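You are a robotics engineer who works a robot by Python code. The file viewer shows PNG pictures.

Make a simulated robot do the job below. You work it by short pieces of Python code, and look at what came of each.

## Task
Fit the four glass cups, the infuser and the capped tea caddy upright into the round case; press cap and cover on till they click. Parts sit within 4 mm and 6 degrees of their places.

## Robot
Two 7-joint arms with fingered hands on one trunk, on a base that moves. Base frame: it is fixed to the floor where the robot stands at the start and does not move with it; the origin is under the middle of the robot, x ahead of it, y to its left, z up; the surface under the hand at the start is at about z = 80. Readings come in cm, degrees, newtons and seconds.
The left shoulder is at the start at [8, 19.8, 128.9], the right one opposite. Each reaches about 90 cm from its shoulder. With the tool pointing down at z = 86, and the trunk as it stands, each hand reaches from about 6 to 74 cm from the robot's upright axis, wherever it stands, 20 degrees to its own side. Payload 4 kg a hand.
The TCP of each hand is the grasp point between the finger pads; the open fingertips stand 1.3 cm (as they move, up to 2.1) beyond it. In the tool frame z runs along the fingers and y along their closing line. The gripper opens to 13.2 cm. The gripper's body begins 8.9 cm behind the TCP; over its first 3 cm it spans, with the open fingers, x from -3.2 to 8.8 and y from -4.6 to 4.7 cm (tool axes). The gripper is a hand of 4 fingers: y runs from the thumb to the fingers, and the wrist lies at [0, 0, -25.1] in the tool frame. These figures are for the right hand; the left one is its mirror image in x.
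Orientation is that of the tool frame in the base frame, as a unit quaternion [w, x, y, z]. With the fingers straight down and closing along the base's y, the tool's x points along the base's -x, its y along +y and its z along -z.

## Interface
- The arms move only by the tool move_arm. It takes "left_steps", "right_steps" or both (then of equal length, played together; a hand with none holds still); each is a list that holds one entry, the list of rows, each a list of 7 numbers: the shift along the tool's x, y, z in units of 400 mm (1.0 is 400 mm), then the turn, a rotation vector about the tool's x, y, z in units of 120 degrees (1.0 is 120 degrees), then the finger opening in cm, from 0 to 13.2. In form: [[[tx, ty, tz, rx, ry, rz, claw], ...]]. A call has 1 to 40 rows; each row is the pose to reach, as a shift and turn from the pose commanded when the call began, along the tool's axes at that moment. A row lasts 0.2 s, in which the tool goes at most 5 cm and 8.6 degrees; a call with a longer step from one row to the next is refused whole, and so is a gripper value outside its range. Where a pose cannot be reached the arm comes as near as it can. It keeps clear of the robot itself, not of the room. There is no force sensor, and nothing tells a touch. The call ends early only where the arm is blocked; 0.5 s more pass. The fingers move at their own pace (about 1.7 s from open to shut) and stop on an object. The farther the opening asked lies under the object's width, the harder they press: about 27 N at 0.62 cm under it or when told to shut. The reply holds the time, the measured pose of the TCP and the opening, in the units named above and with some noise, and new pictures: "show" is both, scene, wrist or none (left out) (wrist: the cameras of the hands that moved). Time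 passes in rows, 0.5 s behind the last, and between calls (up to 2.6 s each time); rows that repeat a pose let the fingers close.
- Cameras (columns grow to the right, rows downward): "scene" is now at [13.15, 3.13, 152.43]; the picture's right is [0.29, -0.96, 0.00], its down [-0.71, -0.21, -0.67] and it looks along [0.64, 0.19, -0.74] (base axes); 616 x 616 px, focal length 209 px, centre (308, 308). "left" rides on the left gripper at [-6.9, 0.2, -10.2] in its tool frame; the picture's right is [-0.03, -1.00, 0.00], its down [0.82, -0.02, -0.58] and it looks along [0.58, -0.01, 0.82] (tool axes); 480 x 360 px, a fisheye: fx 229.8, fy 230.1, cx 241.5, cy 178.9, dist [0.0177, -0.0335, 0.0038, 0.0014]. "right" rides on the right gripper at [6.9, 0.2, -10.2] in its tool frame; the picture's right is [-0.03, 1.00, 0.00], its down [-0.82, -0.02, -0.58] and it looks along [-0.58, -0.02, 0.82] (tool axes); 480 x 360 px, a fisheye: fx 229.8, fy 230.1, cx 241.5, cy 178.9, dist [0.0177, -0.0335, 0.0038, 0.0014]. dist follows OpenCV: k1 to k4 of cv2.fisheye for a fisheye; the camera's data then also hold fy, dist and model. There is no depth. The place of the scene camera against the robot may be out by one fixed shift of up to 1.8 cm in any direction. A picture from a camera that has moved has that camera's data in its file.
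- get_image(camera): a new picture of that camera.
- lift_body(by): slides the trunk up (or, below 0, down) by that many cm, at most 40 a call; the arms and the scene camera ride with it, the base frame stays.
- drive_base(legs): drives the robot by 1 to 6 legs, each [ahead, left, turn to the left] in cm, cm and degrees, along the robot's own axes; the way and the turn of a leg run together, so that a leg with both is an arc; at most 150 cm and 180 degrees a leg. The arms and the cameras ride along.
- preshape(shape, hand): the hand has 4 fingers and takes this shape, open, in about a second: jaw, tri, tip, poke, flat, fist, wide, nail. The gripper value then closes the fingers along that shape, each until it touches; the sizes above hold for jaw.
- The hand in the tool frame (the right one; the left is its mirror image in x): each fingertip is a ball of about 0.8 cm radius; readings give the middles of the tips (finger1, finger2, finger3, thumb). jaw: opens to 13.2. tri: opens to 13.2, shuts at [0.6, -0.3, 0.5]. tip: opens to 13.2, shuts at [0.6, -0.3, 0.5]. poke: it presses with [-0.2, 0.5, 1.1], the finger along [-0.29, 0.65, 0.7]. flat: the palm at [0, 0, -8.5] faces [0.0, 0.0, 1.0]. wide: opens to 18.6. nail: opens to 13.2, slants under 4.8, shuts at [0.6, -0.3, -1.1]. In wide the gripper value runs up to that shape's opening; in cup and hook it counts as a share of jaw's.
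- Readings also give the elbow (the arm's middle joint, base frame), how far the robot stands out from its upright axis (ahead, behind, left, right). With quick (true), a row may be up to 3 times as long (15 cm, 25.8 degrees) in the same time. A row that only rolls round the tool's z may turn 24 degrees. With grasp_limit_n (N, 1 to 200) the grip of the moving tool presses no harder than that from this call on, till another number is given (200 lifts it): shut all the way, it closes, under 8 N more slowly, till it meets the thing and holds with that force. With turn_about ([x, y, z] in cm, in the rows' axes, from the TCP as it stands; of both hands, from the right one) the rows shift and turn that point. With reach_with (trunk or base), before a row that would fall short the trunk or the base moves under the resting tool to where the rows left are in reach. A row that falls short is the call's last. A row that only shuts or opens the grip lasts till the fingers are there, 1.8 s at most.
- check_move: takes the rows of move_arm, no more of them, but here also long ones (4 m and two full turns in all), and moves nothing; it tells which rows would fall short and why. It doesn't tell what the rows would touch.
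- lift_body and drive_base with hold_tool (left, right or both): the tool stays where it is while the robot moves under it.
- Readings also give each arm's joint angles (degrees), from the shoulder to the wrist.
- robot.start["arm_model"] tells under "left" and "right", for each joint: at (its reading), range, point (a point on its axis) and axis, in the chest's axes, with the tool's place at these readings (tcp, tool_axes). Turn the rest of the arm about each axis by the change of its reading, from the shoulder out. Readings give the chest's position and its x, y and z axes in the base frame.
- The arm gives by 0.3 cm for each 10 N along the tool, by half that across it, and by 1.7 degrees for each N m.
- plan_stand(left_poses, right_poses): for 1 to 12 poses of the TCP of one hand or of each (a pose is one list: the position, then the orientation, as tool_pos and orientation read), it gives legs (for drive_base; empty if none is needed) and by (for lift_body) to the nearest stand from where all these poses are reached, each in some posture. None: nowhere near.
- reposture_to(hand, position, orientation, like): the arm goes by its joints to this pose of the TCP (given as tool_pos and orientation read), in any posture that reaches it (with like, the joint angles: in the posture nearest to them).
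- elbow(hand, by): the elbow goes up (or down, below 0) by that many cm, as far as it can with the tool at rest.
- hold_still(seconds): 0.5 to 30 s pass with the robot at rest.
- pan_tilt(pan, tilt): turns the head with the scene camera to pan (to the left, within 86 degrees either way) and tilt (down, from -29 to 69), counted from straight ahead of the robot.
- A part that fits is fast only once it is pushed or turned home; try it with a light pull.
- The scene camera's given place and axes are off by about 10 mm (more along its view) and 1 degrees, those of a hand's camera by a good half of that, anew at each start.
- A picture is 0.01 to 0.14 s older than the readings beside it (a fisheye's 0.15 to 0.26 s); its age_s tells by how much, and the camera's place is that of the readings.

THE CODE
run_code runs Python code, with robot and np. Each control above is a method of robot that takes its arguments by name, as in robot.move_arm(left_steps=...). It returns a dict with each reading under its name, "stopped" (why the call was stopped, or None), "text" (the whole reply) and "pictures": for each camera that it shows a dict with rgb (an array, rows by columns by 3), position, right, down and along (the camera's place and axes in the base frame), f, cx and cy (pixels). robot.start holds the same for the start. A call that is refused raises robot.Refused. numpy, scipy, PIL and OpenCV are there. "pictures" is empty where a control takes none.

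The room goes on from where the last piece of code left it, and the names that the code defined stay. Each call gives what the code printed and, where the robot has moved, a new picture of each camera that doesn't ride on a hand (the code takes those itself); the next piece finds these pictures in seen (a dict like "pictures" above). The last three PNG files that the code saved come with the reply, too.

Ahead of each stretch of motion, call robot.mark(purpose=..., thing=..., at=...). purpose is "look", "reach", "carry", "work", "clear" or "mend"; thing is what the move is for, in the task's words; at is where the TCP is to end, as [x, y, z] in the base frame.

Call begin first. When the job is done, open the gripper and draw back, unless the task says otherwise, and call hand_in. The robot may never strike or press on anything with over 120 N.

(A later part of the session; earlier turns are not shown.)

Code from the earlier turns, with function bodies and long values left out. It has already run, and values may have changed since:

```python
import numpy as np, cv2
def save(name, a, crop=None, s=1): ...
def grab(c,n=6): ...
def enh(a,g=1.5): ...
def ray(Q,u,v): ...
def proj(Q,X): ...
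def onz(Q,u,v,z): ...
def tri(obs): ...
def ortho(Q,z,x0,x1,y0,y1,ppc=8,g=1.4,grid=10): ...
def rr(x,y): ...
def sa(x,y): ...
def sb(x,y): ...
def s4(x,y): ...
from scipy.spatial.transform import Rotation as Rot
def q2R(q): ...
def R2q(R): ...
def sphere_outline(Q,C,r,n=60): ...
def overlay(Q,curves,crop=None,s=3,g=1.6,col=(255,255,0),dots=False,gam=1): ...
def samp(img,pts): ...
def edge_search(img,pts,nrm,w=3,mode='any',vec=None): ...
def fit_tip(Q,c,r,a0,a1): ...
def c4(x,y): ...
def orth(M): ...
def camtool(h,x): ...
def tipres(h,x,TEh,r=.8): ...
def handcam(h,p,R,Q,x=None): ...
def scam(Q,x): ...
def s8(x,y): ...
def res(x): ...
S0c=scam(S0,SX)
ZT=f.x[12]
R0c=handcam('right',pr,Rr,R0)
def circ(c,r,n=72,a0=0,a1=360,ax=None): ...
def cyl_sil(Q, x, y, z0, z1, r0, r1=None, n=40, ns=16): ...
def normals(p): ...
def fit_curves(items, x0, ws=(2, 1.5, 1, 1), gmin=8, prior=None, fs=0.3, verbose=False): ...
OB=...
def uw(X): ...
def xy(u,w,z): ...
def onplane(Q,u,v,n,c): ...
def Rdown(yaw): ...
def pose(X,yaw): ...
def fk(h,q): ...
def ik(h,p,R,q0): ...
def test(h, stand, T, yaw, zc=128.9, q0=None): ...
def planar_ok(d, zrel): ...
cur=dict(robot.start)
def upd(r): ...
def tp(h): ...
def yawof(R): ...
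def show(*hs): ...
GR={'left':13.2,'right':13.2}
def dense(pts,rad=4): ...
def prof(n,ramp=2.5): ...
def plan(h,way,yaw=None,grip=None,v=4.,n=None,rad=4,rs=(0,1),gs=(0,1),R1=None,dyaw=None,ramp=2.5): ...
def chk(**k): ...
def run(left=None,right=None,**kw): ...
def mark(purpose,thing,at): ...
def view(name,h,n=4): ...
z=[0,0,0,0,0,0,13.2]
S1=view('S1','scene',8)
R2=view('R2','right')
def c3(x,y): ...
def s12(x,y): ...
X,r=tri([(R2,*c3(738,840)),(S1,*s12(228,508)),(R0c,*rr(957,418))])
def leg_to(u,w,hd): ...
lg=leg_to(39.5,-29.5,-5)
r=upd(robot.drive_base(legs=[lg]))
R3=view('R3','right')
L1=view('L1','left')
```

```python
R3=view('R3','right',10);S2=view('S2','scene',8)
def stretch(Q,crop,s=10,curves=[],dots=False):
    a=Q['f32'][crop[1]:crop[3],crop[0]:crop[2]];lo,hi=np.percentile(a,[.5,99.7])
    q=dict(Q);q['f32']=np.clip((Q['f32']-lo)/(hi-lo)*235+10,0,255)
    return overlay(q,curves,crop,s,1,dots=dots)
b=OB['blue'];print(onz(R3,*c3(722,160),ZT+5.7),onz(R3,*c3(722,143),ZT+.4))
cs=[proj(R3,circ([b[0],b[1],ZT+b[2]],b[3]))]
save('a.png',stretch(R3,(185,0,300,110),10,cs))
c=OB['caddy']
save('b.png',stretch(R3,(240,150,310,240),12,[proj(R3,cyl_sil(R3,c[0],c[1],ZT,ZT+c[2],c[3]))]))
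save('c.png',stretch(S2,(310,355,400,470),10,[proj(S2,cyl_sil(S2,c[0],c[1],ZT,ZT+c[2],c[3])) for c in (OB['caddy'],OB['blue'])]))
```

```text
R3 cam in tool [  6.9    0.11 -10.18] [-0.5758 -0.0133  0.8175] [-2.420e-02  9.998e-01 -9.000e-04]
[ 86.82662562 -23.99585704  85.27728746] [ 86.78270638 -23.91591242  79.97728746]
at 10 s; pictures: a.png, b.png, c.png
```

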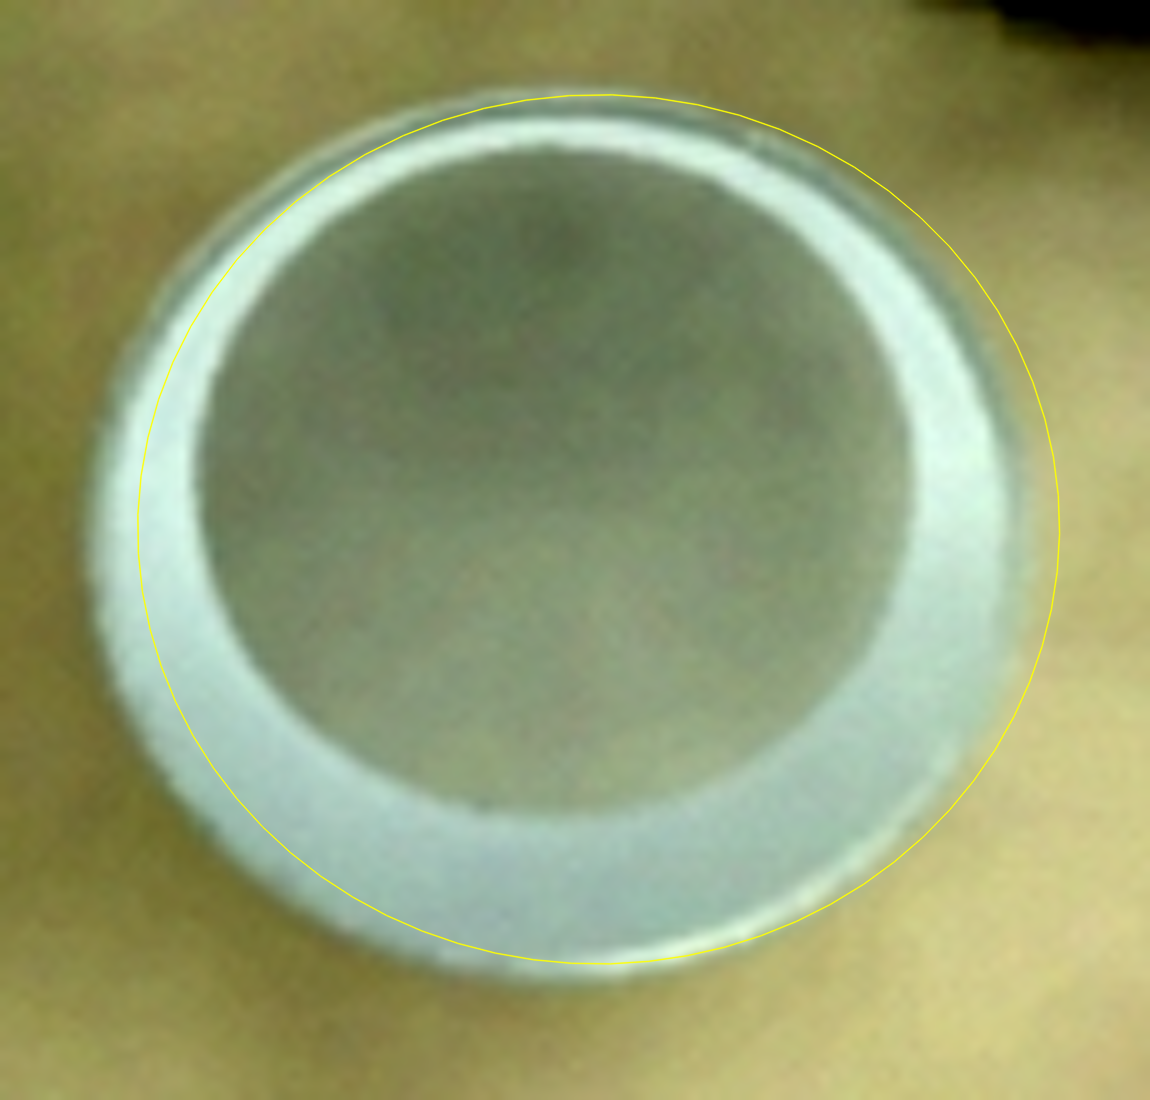

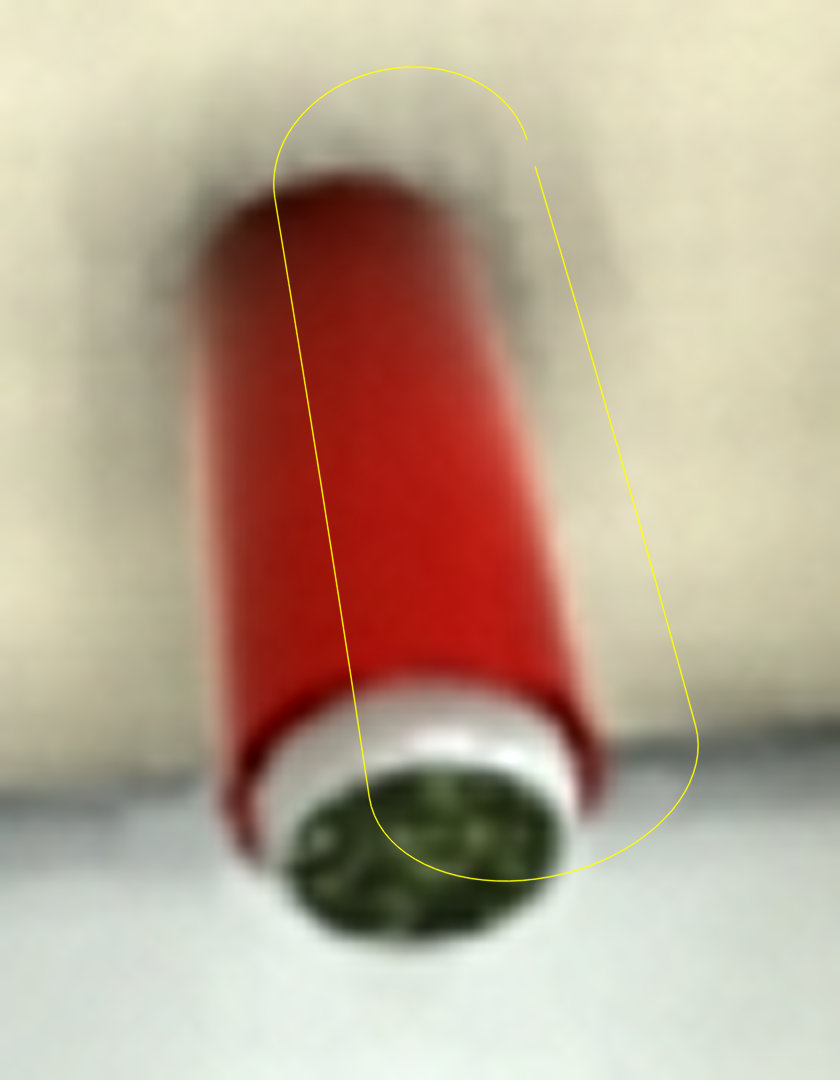

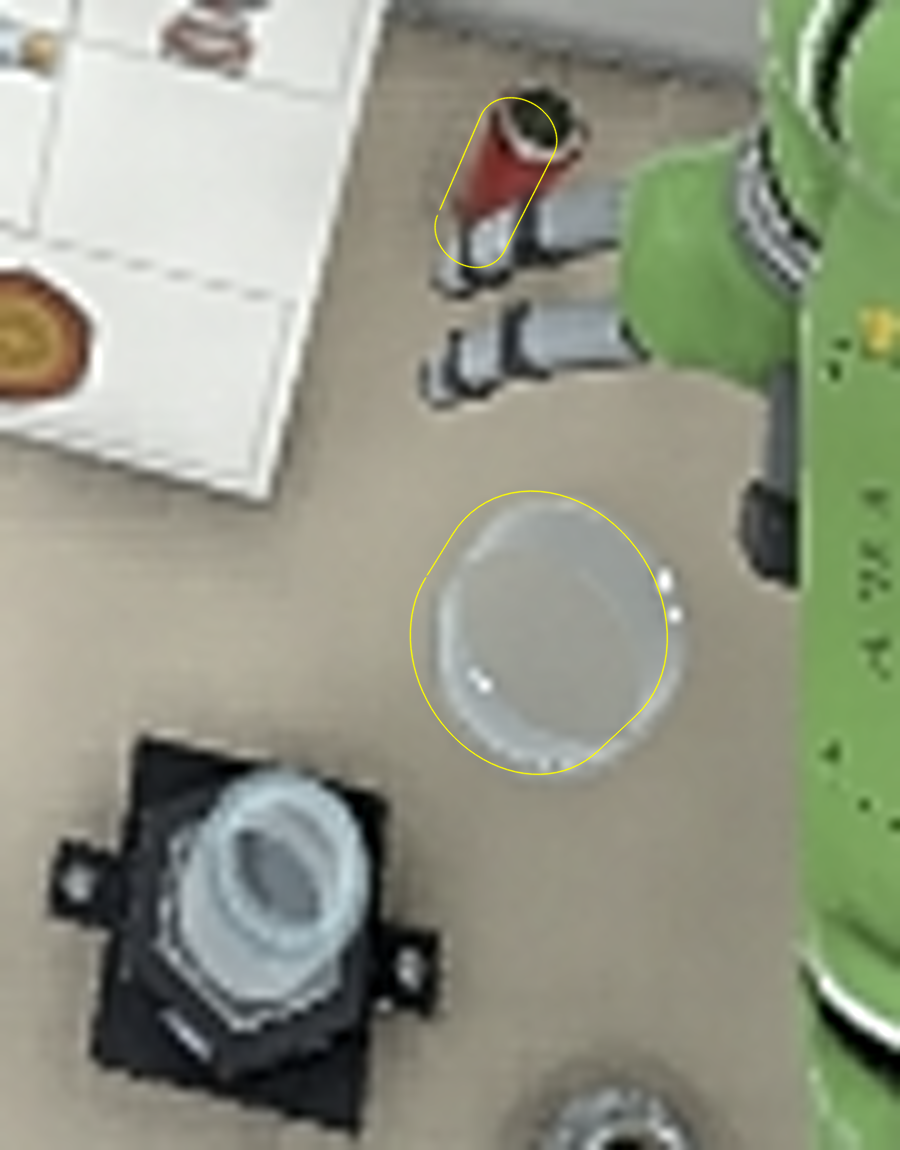

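```python
def tips_at(h,row):
    r=robot.check_move(**{h+'_steps':[[list(map(float,row))+[GR[h]]]]})
    k=[k for k in r if 'fingertips at the last pose' in k and k.startswith(h)][0];return np.array(r[k])
CMD={}
def query_cmd(h):
    a=tips_at(h,[0,0,0,0,0,0]);zz=tips_at(h,[0,0,2.5,0,0,0]);xx=tips_at(h,[2.5,0,0,0,0,0])
    z=(zz-a).mean(0);z/=np.linalg.norm(z);x=(xx-a).mean(0);x-=z*(x@z);x/=np.linalg.norm(x)
    R=np.array([x,np.cross(z,x),z]).T
    p=a.mean(0)-R@np.mean(cur[h+'_fingertips'],0);CMD[h]=(p,R)
    print(h,'cmd',np.round(p,2),'yaw %.2f'%yawof(R),'tilt',np.round(np.degrees(R[:2,2]),2),'meas-cmd',np.round(tp(h)[0]-p,2))
query_cmd('right');query_cmd('left')
def plan(h,way,yaw=None,grip=None,v=4.,n=None,rad=4,rs=(0,1),gs=(0,1),R1=None,dyaw=None,ramp=2.5,start=None):
    p0,R0_=CMD[h];ps,Rs=start if start else CMD[h]
    P,s=dense([ps]+list(way),rad);y0=yawof(Rs)
    if dyaw is None: dyaw=0 if yaw is None else (yaw-y0+180)%360-180
    T0=Rot.from_matrix(Rs@Rdown(y0).T).as_rotvec()
    T1=np.zeros(3) if R1 is None else Rot.from_matrix(R1@Rdown(y0+dyaw).T).as_rotvec()
    g0=GR[h];g1=g0 if grip is None else grip
    for N in ([n] if n else range(1,41)):
        f=prof(N,ramp);X=np.stack([np.interp(f*s[-1],s,P[:,i]) for i in range(3)],1)
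        fr=np.clip((f-rs[0])/(rs[1]-rs[0]),0,1);fg=np.clip((f-gs[0])/(gs[1]-gs[0]),0,1)
        if np.diff(np.r_[0,f]).max()*s[-1]<=v and np.diff(np.r_[0,fr]).max()*abs(dyaw)<=8.2: break
    rows=[]
    for x,a,b in zip(X,fr,fg):
        R=Rot.from_rotvec(T0*(1-a)+T1*a).as_matrix()@Rdown(y0+a*dyaw)
        rows.append([float(c) for c in np.r_[(x-p0)@R0_/40,np.degrees(Rot.from_matrix(R0_.T@R).as_rotvec())/120,g0+(g1-g0)*b]])
    return rows
def run(left=None,right=None,**kw):
    a={}
    if left is not None:a['left_steps']=[left]
    if right is not None:a['right_steps']=[right]
    r=upd(robot.move_arm(**a,**kw));hs=[]
    for h,v in(('left',left),('right',right)):
        if v is None:continue
        hs.append(h);GR[h]=v[-1][6];p,R=CMD[h];w=np.array(v[-1])
        CMD[h]=(p+R@w[:3]*40,R@Rot.from_rotvec(np.radians(w[3:6]*120)).as_matrix())
    show(*hs)
    for h in hs: print(h,'meas-cmd',np.round(tp(h)[0]-CMD[h][0],2),np.round(np.degrees(Rot.from_matrix(tp(h)[1]@CMD[h][1].T).as_rotvec()),2))
    extra=[l for l in r['text'].split('\n') if not any(l.startswith(k) for k in ('time','left_','right_','trunk travel','robot x','stands out','chest','head pan'))]
    if extra:print(extra)
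    return r
def blueish(Q): 
    a=Q['f32'];return ((a[...,2]-a[...,0])/(a.sum(-1)+1)*600)[...,None]
x,e=fit_curves([(R3,lambda x:circ([x[0],x[1],ZT+5.7],x[2]),{'img':blueish(R3),'gmin':1})],[86.82,-24.0,4.22],verbose=True);print(x)
x2,e2=fit_curves([(R3,lambda x:circ([x[0],x[1],ZT+.4],x[2]),{'gmin':2})],[86.8,-23.92,3.95],verbose=True);print(x2)
BL=x
rows=plan('right',[[BL[0],BL[1],88.5]],yaw=12,grip=11.5,v=4);chk(right=rows)
mark('reach','blue glass cup',[BL[0],BL[1],88.5])
run(right=rows)
R4=view('R4','right',8);save('a.png',overlay(R4,[proj(R4,circ([BL[0],BL[1],ZT+5.7],BL[2]))],None,3,1.6))
```

```text
right cmd [ 91.   -23.89  97.88] yaw 10.18 tilt [2.84 1.07] meas-cmd [ 0.02  0.19 -0.12]
left cmd [ 78.15  36.32 105.67] yaw 10.20 tilt [-0.03 -0.06] meas-cmd [0.17 0.18 0.06]
n [72] mad 0.194
[ 86.90670309 -23.96408644   4.24137766]
n [72] mad 0.102
[ 86.86739159 -23.93245376   3.94235494]
[4] every row is in reach
right fingertips at the last pose, as now bent (base frame): [[83.6, -17.1, 88.0], [87.1, -16.3, 88.0], [90.2, -30.8, 88.0], [86.7, -31.6, 88.0]]
t 12.3 stopped None base [46.65, -19.17, 10.2] chest [46.99, -18.6, 143.32]
right xyz [ 87.04 -23.84  88.42] uw [ 78.38 -44.74  88.42] yaw 11.9 tilt [0.1  0.13] grip 11.31 q [-13.6, 6.4, -21.9, 120.0, 132.1, 131.5, 54.0] elbow [ 48. -50. 110.]
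right meas-cmd [ 0.13  0.12 -0.08] [ 0.13 -0.1  -0.07]
["right joints allow a turn about the tool's z of: [110.0, -220.0]"]
R4 cam in tool [  6.99   0.07 -10.14] [-0.5779 -0.0141  0.8159] [-2.580e-02  9.997e-01 -9.000e-04]
at 12 s; pictures: scene, a.png
```

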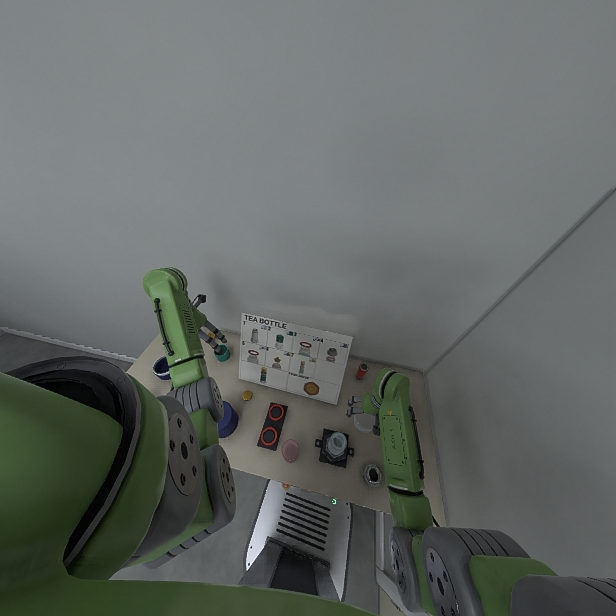

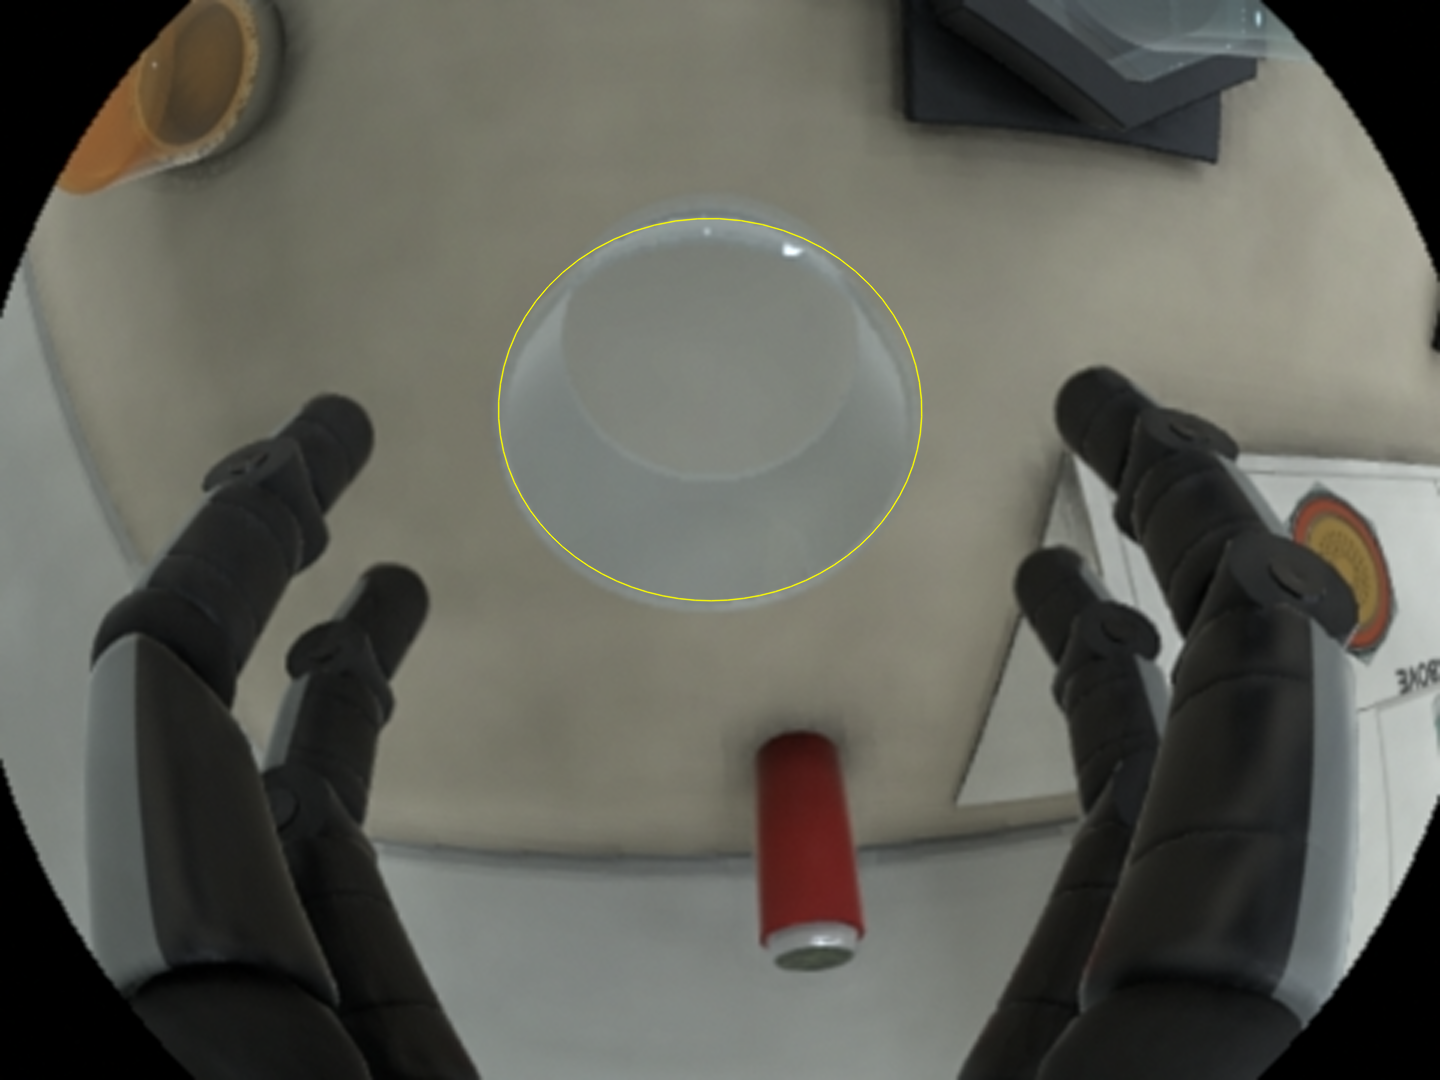

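```python
R4=view('R4','right',10)
print(cur['right_fingertips'],cur['trunk travel left (down, up)'])
def rim(x): return circ([x[0],x[1],x[2]],x[3])
it=[(R3,rim,{'img':blueish(R3),'gmin':1}),(R4,rim,{'img':blueish(R4),'gmin':1})]
x,e=fit_curves(it,[86.95,-23.96,85.5,4.2],ws=(4,2,1.5,1.5),verbose=True);print('rim',x);BL=x
it=[(R3,rim,{'gmin':2}),(R4,lambda x:circ(x[:3],x[3],50,-110,130),{'gmin':2})]
x2,e2=fit_curves(it,[86.9,-23.96,80.2,3.9],ws=(4,2,1.5,1.5),verbose=True);print('bottom',x2)
save('a.png',stretch(R4,(155,55,320,215),7,[proj(R4,rim(x)),proj(R4,rim(x2))],dots=True))
def redish(Q):
    a=Q['f32'];return ((a[...,0]-a[...,1]))[...,None]
it=[(Q,(lambda x,Q=Q:cyl_sil(Q,x[0],x[1],x[2],x[3],x[4])[np.r_[0:56,96:112]]),{'gmin':6}) for Q in (R3,R4)]
it+=[(Q,(lambda x:circ([x[0],x[1],x[5]],x[6])),{'gmin':10}) for Q in (R3,R4)]
print(tri([(R3,240+424/12,150+853/12),(R4,*c3(814,958))]))
x,e=fit_curves(it,[102.9,-17.4,79.8,88.3,1.7,89.3,1.3],ws=(3,2,1.5,1.5),verbose=True,prior=lambda x:[(x[3]-88.3)*3]);print('caddy',x);CD=x
save('b.png',stretch(R3,(240,150,310,240),10,[proj(R3,f[1](x)) for f in (it[0],it[2])],dots=True))
save('c.png',stretch(R4,(240,235,310,335),10,[proj(R4,f[1](x)) for f in (it[1],it[3])],dots=True))
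```

```text
R4 cam in tool [  6.99   0.07 -10.14] [-0.5779 -0.0141  0.8159] [-2.580e-02  9.997e-01 -9.000e-04]
[[1.78, 6.54, 0.6], [-1.8, 6.5, 0.64], [-1.76, -6.41, 0.53], [1.81, -6.5, 0.42]] [-84.3, -0.3]
n [72, 66] mad 0.216
rim [ 86.84400124 -24.02239732  85.92127464   4.09766712]
n [72, 47] mad 0.2
bottom [ 86.79786968 -23.97158611  80.74431197   3.82540749]
(array([103.39584212, -17.54015432,  89.03097765]), [array([-0.5,  0. ]), array([ 0.5, -0. ])])
n [70, 70, 72, 72] mad 0.201
caddy [103.29766248 -17.56832657  80.12275879  88.10887449   1.71829172
  89.09410265   1.31410632]
at 12 s; pictures: a.png, b.png, c.png
```

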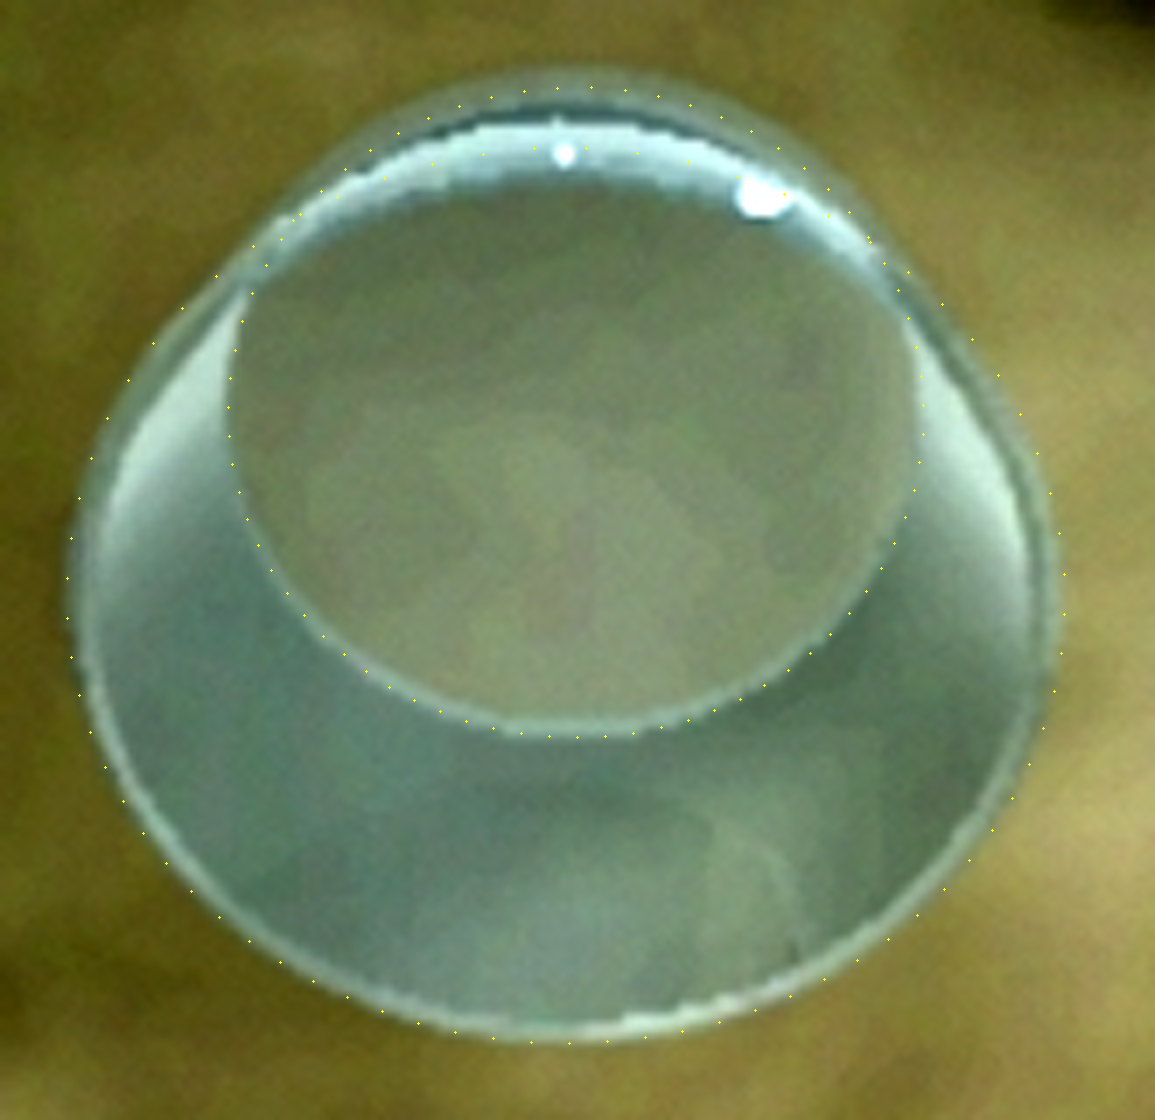

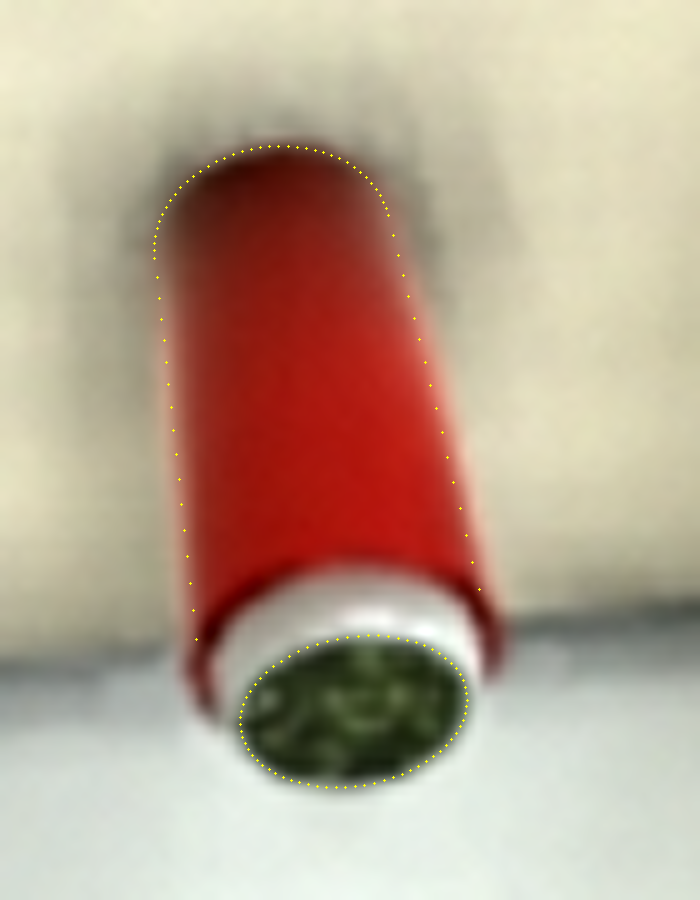

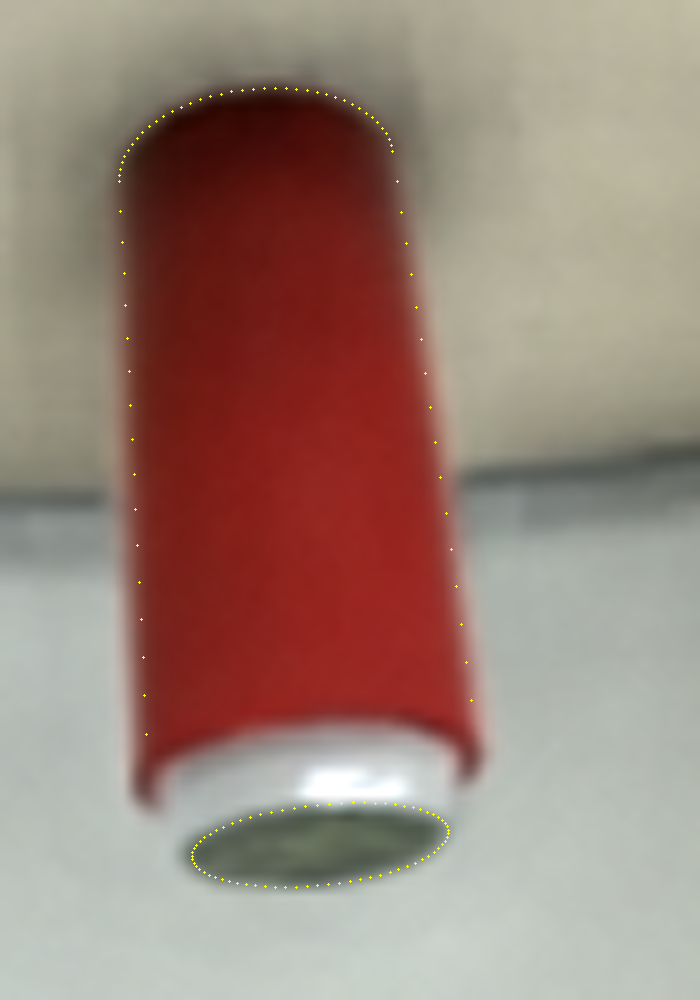

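```python
ZT=80.1
L1=view('L1','left',10)
def s_(k):return OB[k]
print(onz(L1,*c3(325,365),84.5))
it=[(L1,lambda x:circ(x[:3],x[3],60,-60,200),{'gmin':15}),(S0c,lambda x:circ([x[0]+x[4],x[1]+x[5],x[2]-.5],x[3]),{'gmin':15,'ws':.5})]
cs=[proj(L1,circ([69.4,57.6,84.4],r)) for r in(4.25,4.6)]+[proj(L1,circ([69.4,57.6,z],4.93)) for z in(80.1,83.4)]
save('a.png',stretch(L1,(75,75,155,155),14,cs,dots=True))
save('b.png',stretch(L1,(35,5,110,70),14))
save('c.png',stretch(L1,(260,100,350,235),9))
```

```text
L1 cam in tool [ -6.86   0.13 -10.02] [ 0.5796 -0.0151  0.8147] [-2.640e-02 -9.997e-01  3.000e-04]
[69.69530187 56.80459492 84.5       ]
at 12 s; pictures: a.png, b.png, c.png
```

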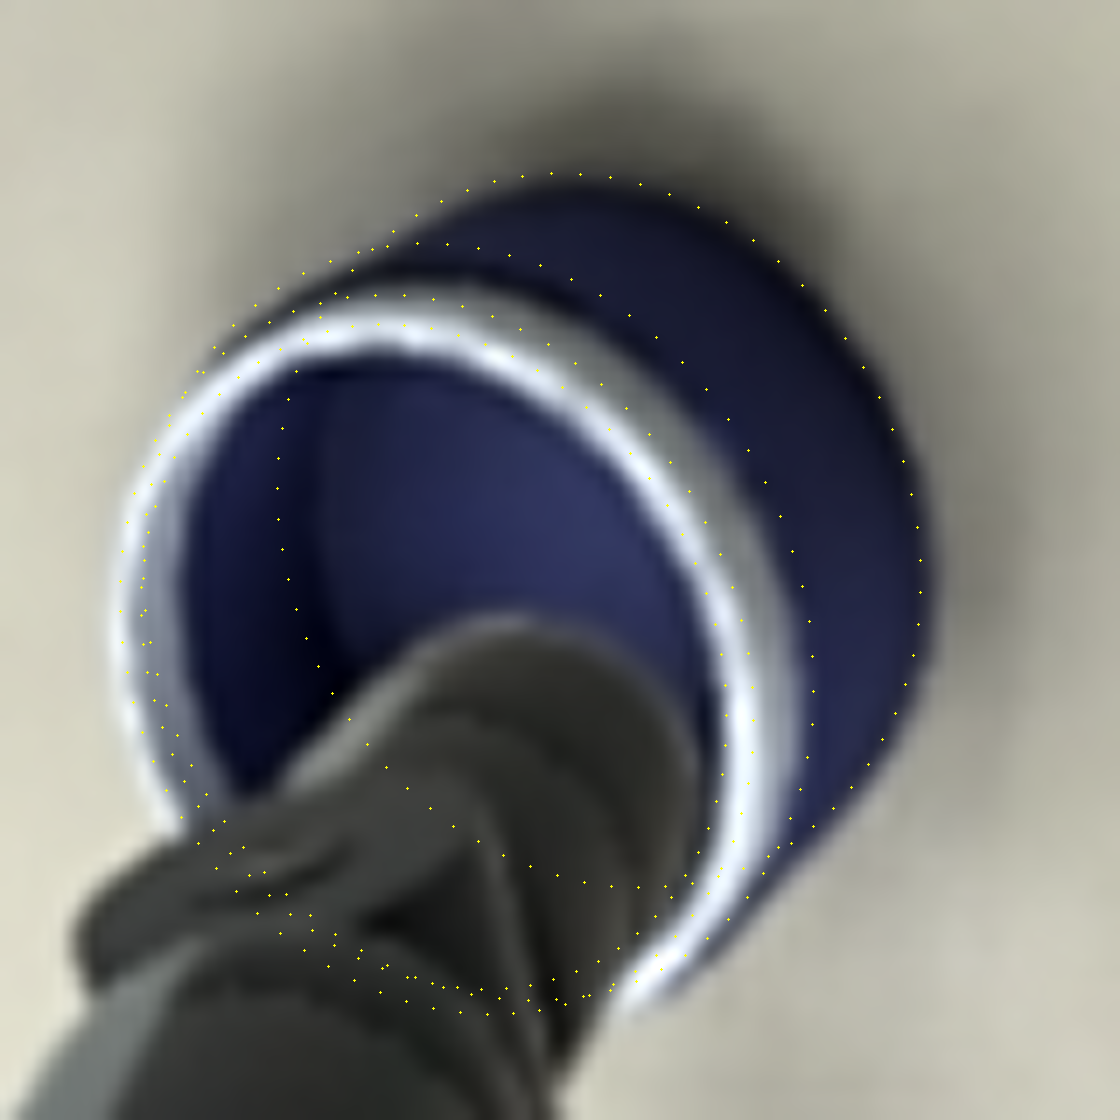

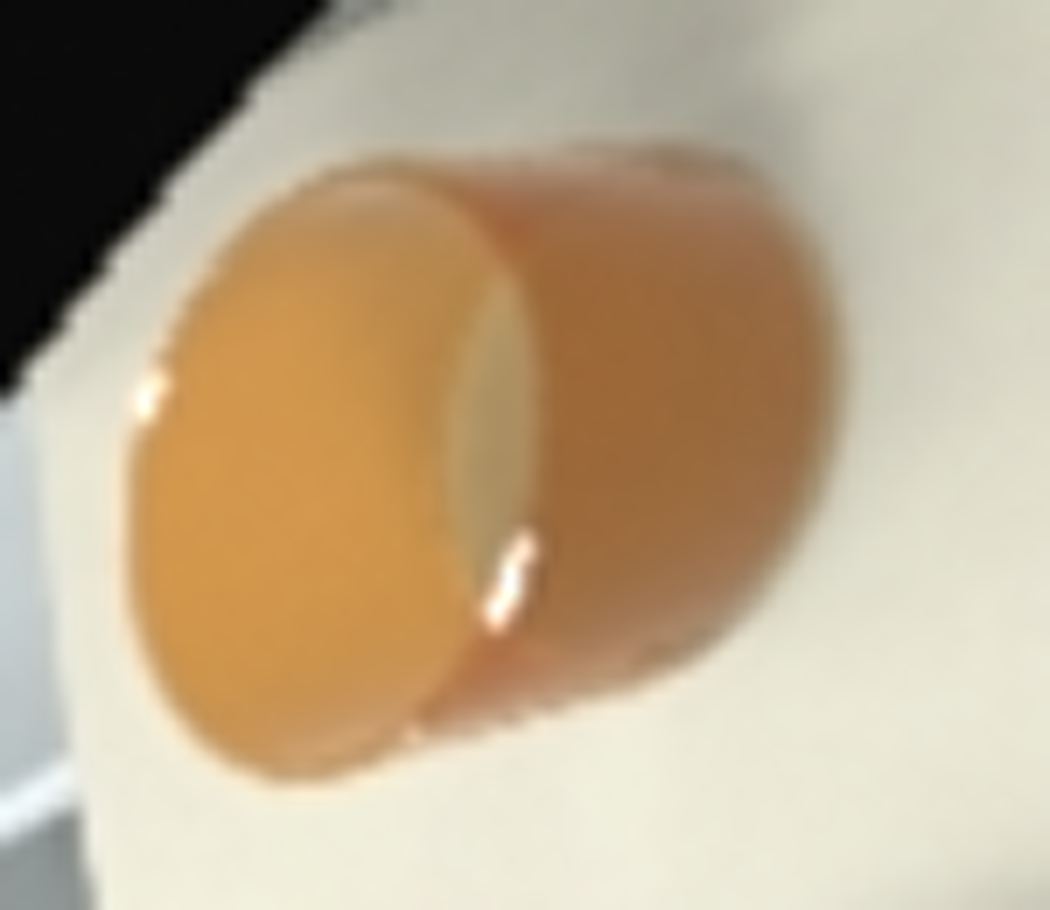

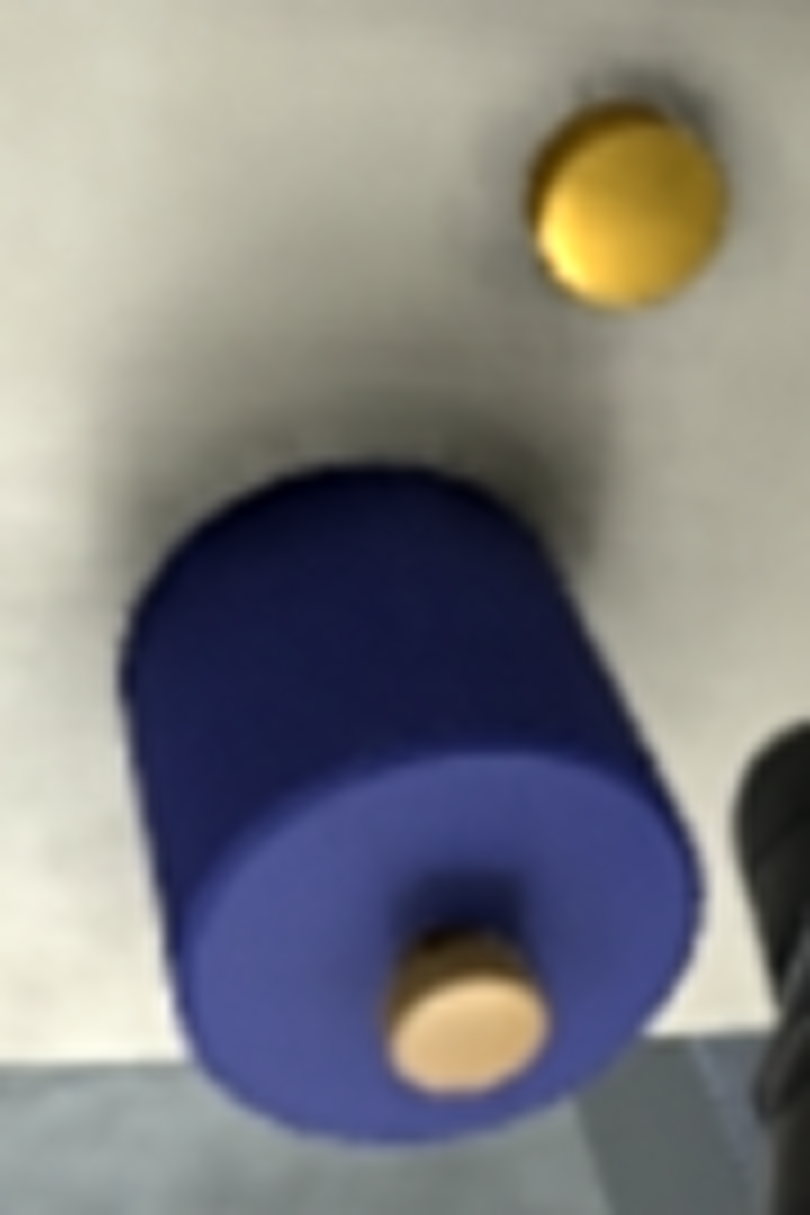

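```python
OFF={'right':np.array([.12,.13,-.08]),'left':np.array([.15,.15,.05])}
T=np.array([86.83,-24.0,85.75])
rows=plan('right',[T-OFF['right']],grip=9.2,n=3)
rows+=[rows[-1][:6]+[6.3]]
mark('reach','blue glass cup',T)
run(right=rows,grasp_limit_n=15)
print(cur['right_fingertips'])
R5=view('R5','right',8);save('a.png',overlay(R5,[proj(R5,rim(BL))],(100,40,380,290),5,1.6,dots=True))
```

```text
t 14.5 stopped None base [46.65, -19.17, 10.2] chest [47.01, -18.59, 143.32]
right xyz [ 86.84 -24.08  85.74] uw [ 78.12 -44.92  85.74] yaw 11.9 tilt [-0.11 -0.01] grip 6.98 q [-13.7, 6.0, -22.2, 115.7, 137.0, 123.6, 59.0] elbow [ 48. -50. 110.]
right meas-cmd [ 0.13  0.05 -0.09] [-0.01  0.11 -0.07]
["right joints allow a turn about the tool's z of: [110.0, -230.0]"]
[[1.86, 4.23, 0.55], [-1.8, 4.28, 0.48], [-1.79, -4.41, 0.53], [1.88, -4.34, 0.57]]
R5 cam in tool [  6.92   0.34 -10.02] [-0.5767 -0.0172  0.8168] [-0.0257  0.9997  0.0028]
at 15 s; pictures: scene, a.png
```

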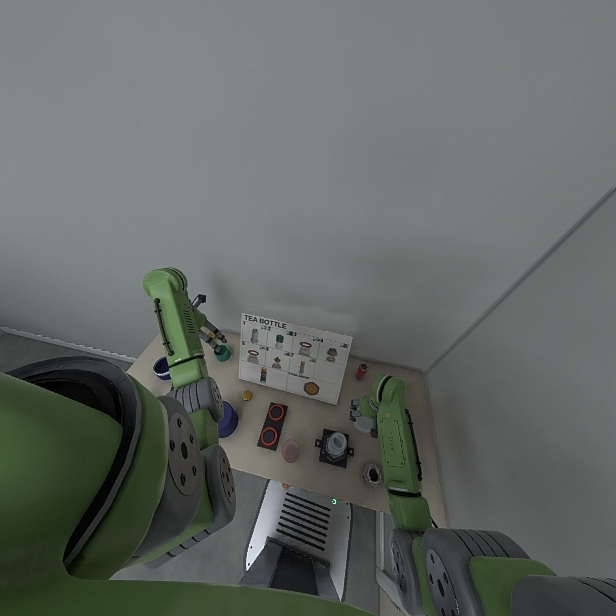

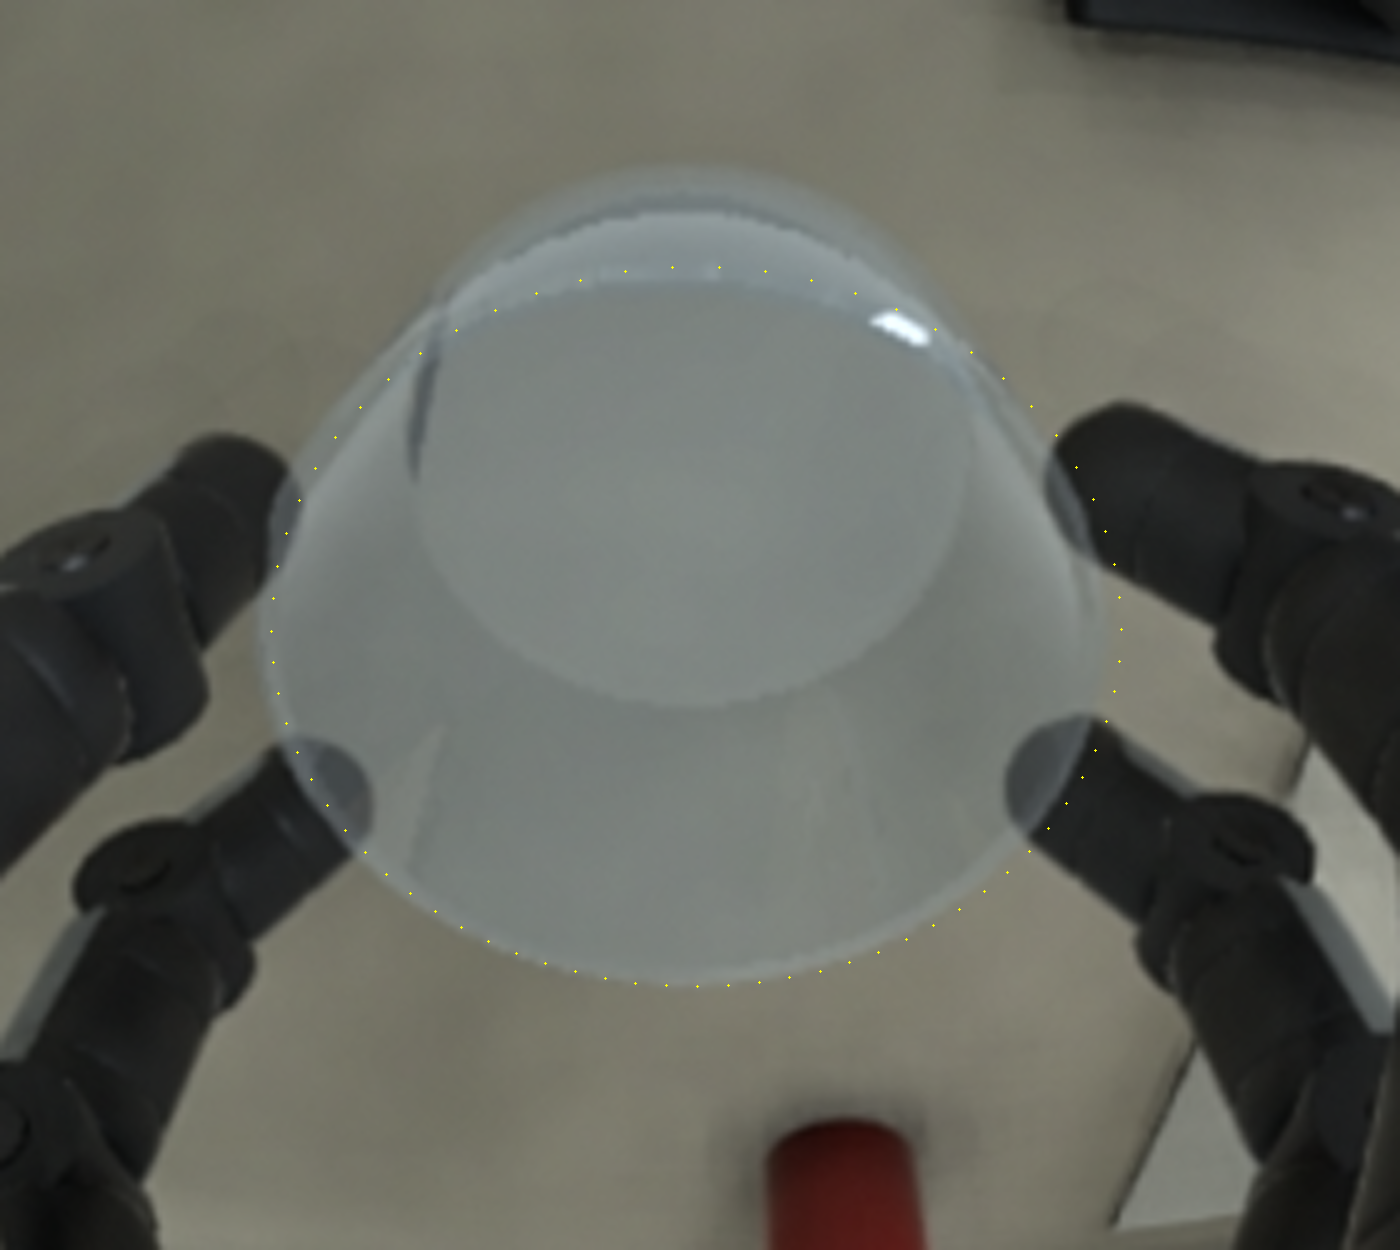

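```python
print('poster corners',uw(onz(R3,*c3(1003,223),ZT)),uw(onz(R3,*c3(950,585),ZT)),uw(onz(R4,*c3(958,803),ZT)),'L',uw(onz(L1,*c3(888,262),ZT)),uw(onz(L1,*c3(1385,352),ZT)))
print('wall',uw(onz(R4,*c3(700,857),ZT)),uw(onz(R3,*c3(700,652),ZT)),'caddy',uw(CD[[0,1,5]]))
def cylfit(Qs,x0,**k):
    it=[(Q,(lambda x,Q=Q:cyl_sil(Q,x[0],x[1],ZT,ZT+x[2],x[3]))) for Q in Qs]
    return fit_curves(it,x0,**k)[0]
OB2={}
for k,px,h in [('cap',(989,369),1.2),('cover',(925,615),9.7),('green',(642,630),6.5),('orange',(176,116),6.3)]:
    c=onz(L1,*c3(*px),ZT+h);x=cylfit([L1],[c[0],c[1],h,OB[k][3]],ws=(4,2,1.5,1.5),verbose=True);OB2[k]=x;print(k,np.round(x,2),np.round(uw([x[0],x[1],0]),2))
save('a.png',stretch(L1,(260,100,350,235),9,[proj(L1,cyl_sil(L1,x[0],x[1],ZT,ZT+x[2],x[3])) for x in OB2.values()],dots=True))
cp=OB2['cap'];HOV=np.array([cp[0],cp[1],92.])
rl=plan('left',[HOV],yaw=14.4-58,grip=4.2,n=10);rr_=plan('right',[xy(78.1,-44.9,93),xy(78.3,-51,97.5)],n=10,grip=6.3)
chk(left=rl,right=rr_)
for T,y in((HOV,-43.6),([cp[0],cp[1],81.4],-43.6),([103.3,-17.57,95],-98),([103.3,-17.57,89.3],-98)):
    chk(left=plan('left',[T],yaw=y,n=25))
```

```text
poster corners [ 81.67171146 -33.89337761  80.1       ] [100.77865941 -34.7383562   80.1       ] [100.86957784 -34.77587354  80.1       ] L [83.5990671   7.41010133 80.1       ] [ 81.5635755  -34.88159663  80.1       ]
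wall [104.13242927 -47.56583321  80.1       ] [104.12498476 -48.65810287  80.1       ] caddy [ 95.68331131 -42.70546931  89.09410265]
n [102] mad 0.104
cap [75.04 20.63  1.22  1.87] [77.81  1.32  0.  ]
n [112] mad 0.101
cover [63.51 22.42  9.19  4.91] [67.09  5.92  0.  ]
n [112] mad 0.198
green [56.78 37.18  6.25  3.24] [64.25 21.9   0.  ]
n [110] mad 0.105
orange [84.   66.49  5.96  3.72] [97.9  43.51  0.  ]
[10, 10] every row is in reach
left fingertips at the last pose, as now bent (base frame): [[81.4, 24.8, 91.5], [78.8, 27.3, 91.5], [68.6, 16.5, 91.5], [71.2, 14.1, 91.5]]
right fingertips at the last pose, as now bent (base frame): [[85.9, -26.2, 97.0], [89.4, -25.4, 97.0], [91.2, -33.8, 97.0], [87.5, -34.6, 97.0]]
[25] every row is in reach
left fingertips at the last pose, as now bent (base frame): [[81.4, 24.8, 91.5], [78.8, 27.3, 91.5], [68.6, 16.5, 91.5], [71.2, 14.1, 91.5]]
[25] every row is in reach
left fingertips at the last pose, as now bent (base frame): [[81.4, 24.8, 80.9], [78.8, 27.3, 80.9], [68.6, 16.5, 80.9], [71.2, 14.1, 80.9]]
[25] every row is in reach
left fingertips at the last pose, as now bent (base frame): [[110.4, -20.4, 94.6], [110.9, -16.8, 94.6], [96.2, -14.7, 94.6], [95.7, -18.3, 94.6]]
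[25] every row is in reach
left fingertips at the last pose, as now bent (base frame): [[110.4, -20.3, 88.9], [110.9, -16.8, 88.9], [96.2, -14.7, 88.9], [95.7, -18.3, 88.9]]
at 15 s; pictures: scene, a.png
```

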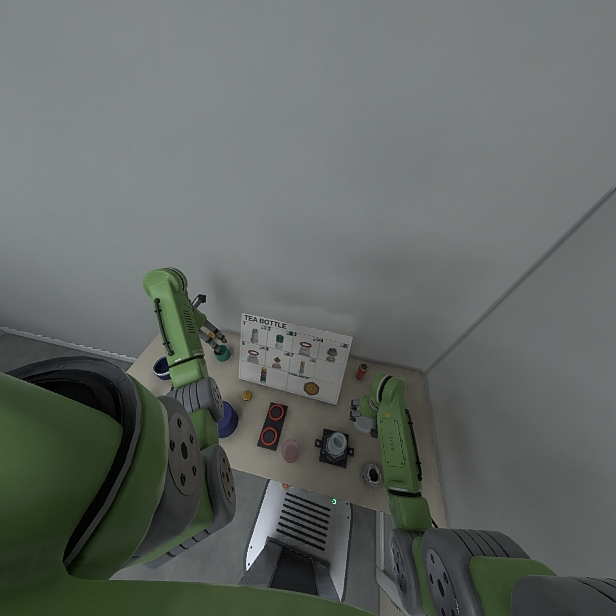

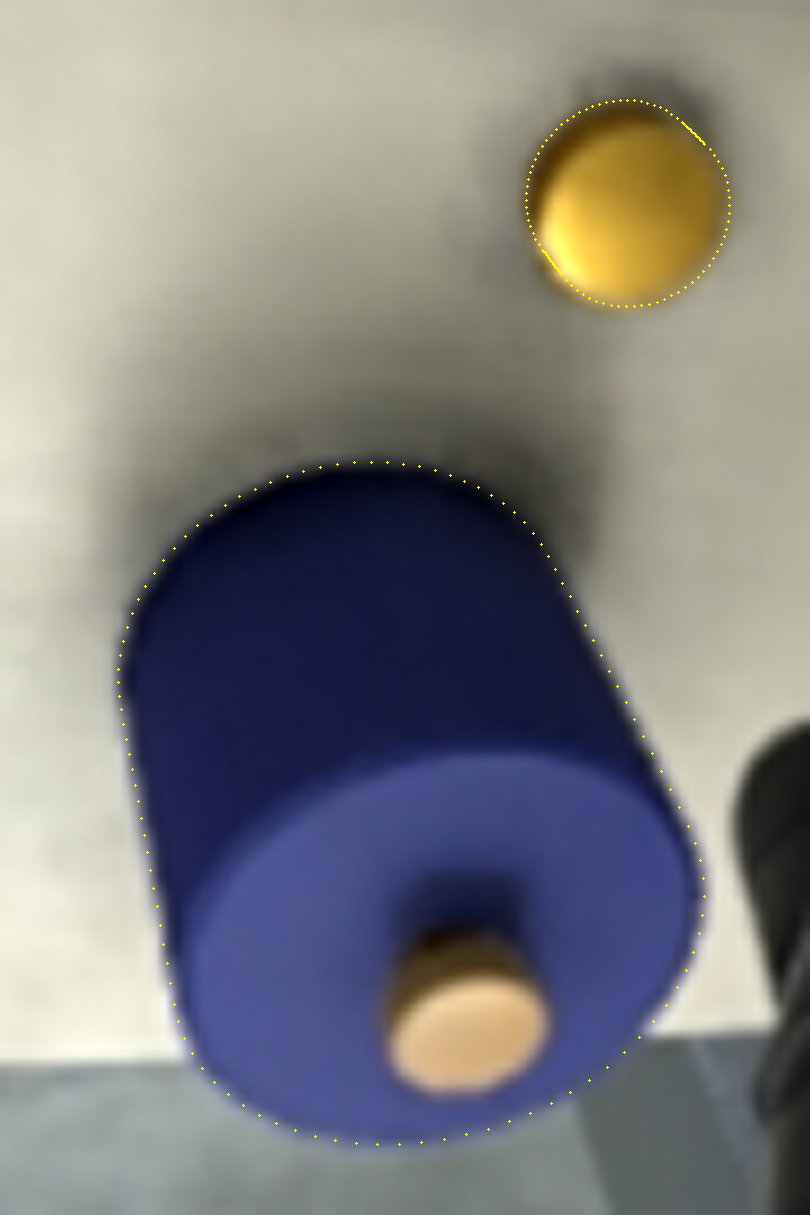

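```python
mark('reach','cap of the tea caddy',HOV)
run(left=rl,right=rr_)
print(cur['left_fingertips'],cur['right_fingertips'])
L2=view('L2','left',10);R6=view('R6','right',8)
save('a.png',overlay(L2,[proj(L2,cyl_sil(L2,x[0],x[1],ZT,ZT+x[2],x[3])) for x in OB2.values()],None,3,1.5,dots=True))
save('b.png',overlay(R6,[],None,3,1.6))
```

```text
t 17.9 stopped None base [46.65, -19.17, 10.2] chest [47.05, -18.61, 143.28]
left xyz [75.1  20.66 92.17] uw [77.88  1.33 92.17] yaw -43.6 tilt [0.09 0.21] grip 4.28 q [27.7, -27.2, 39.9, 92.5, 131.0, 132.8, 139.7] elbow [ 49. -11. 112.]
right xyz [ 88.55 -29.76  96.95] uw [ 78.37 -50.85  96.95] yaw 11.9 tilt [2.26 0.47] grip 6.91 q [-2.7, 11.2, -27.5, 136.9, 104.8, 164.9, 15.8] elbow [ 49. -50. 110.]
left meas-cmd [0.06 0.03 0.17] [ 0.21 -0.09  0.02]
right meas-cmd [ 0.03  0.17 -0.55] [ 0.47 -2.26 -0.05]
["left joints allow a turn about the tool's z of: [200.0, -40.0]", "right joints allow a turn about the tool's z of: [0.0, 0.0]"]
[[-1.83, 2.9, 0.45], [1.82, 2.89, 0.46], [1.79, -2.77, 0.57], [-1.87, -2.93, 0.51]] [[1.86, 4.11, 0.52], [-1.81, 4.14, 0.52], [-1.79, -4.41, 0.53], [1.88, -4.34, 0.57]]
L2 cam in tool [-6.800e+00  1.000e-02 -1.015e+01] [ 0.5761 -0.0162  0.8172] [-0.0259 -0.9997 -0.0017]
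R6 cam in tool [  6.88   0.2  -10.28] [-0.5777 -0.015   0.8161] [-0.0274  0.9996 -0.001 ]
at 18 s; pictures: scene, a.png, b.png
```

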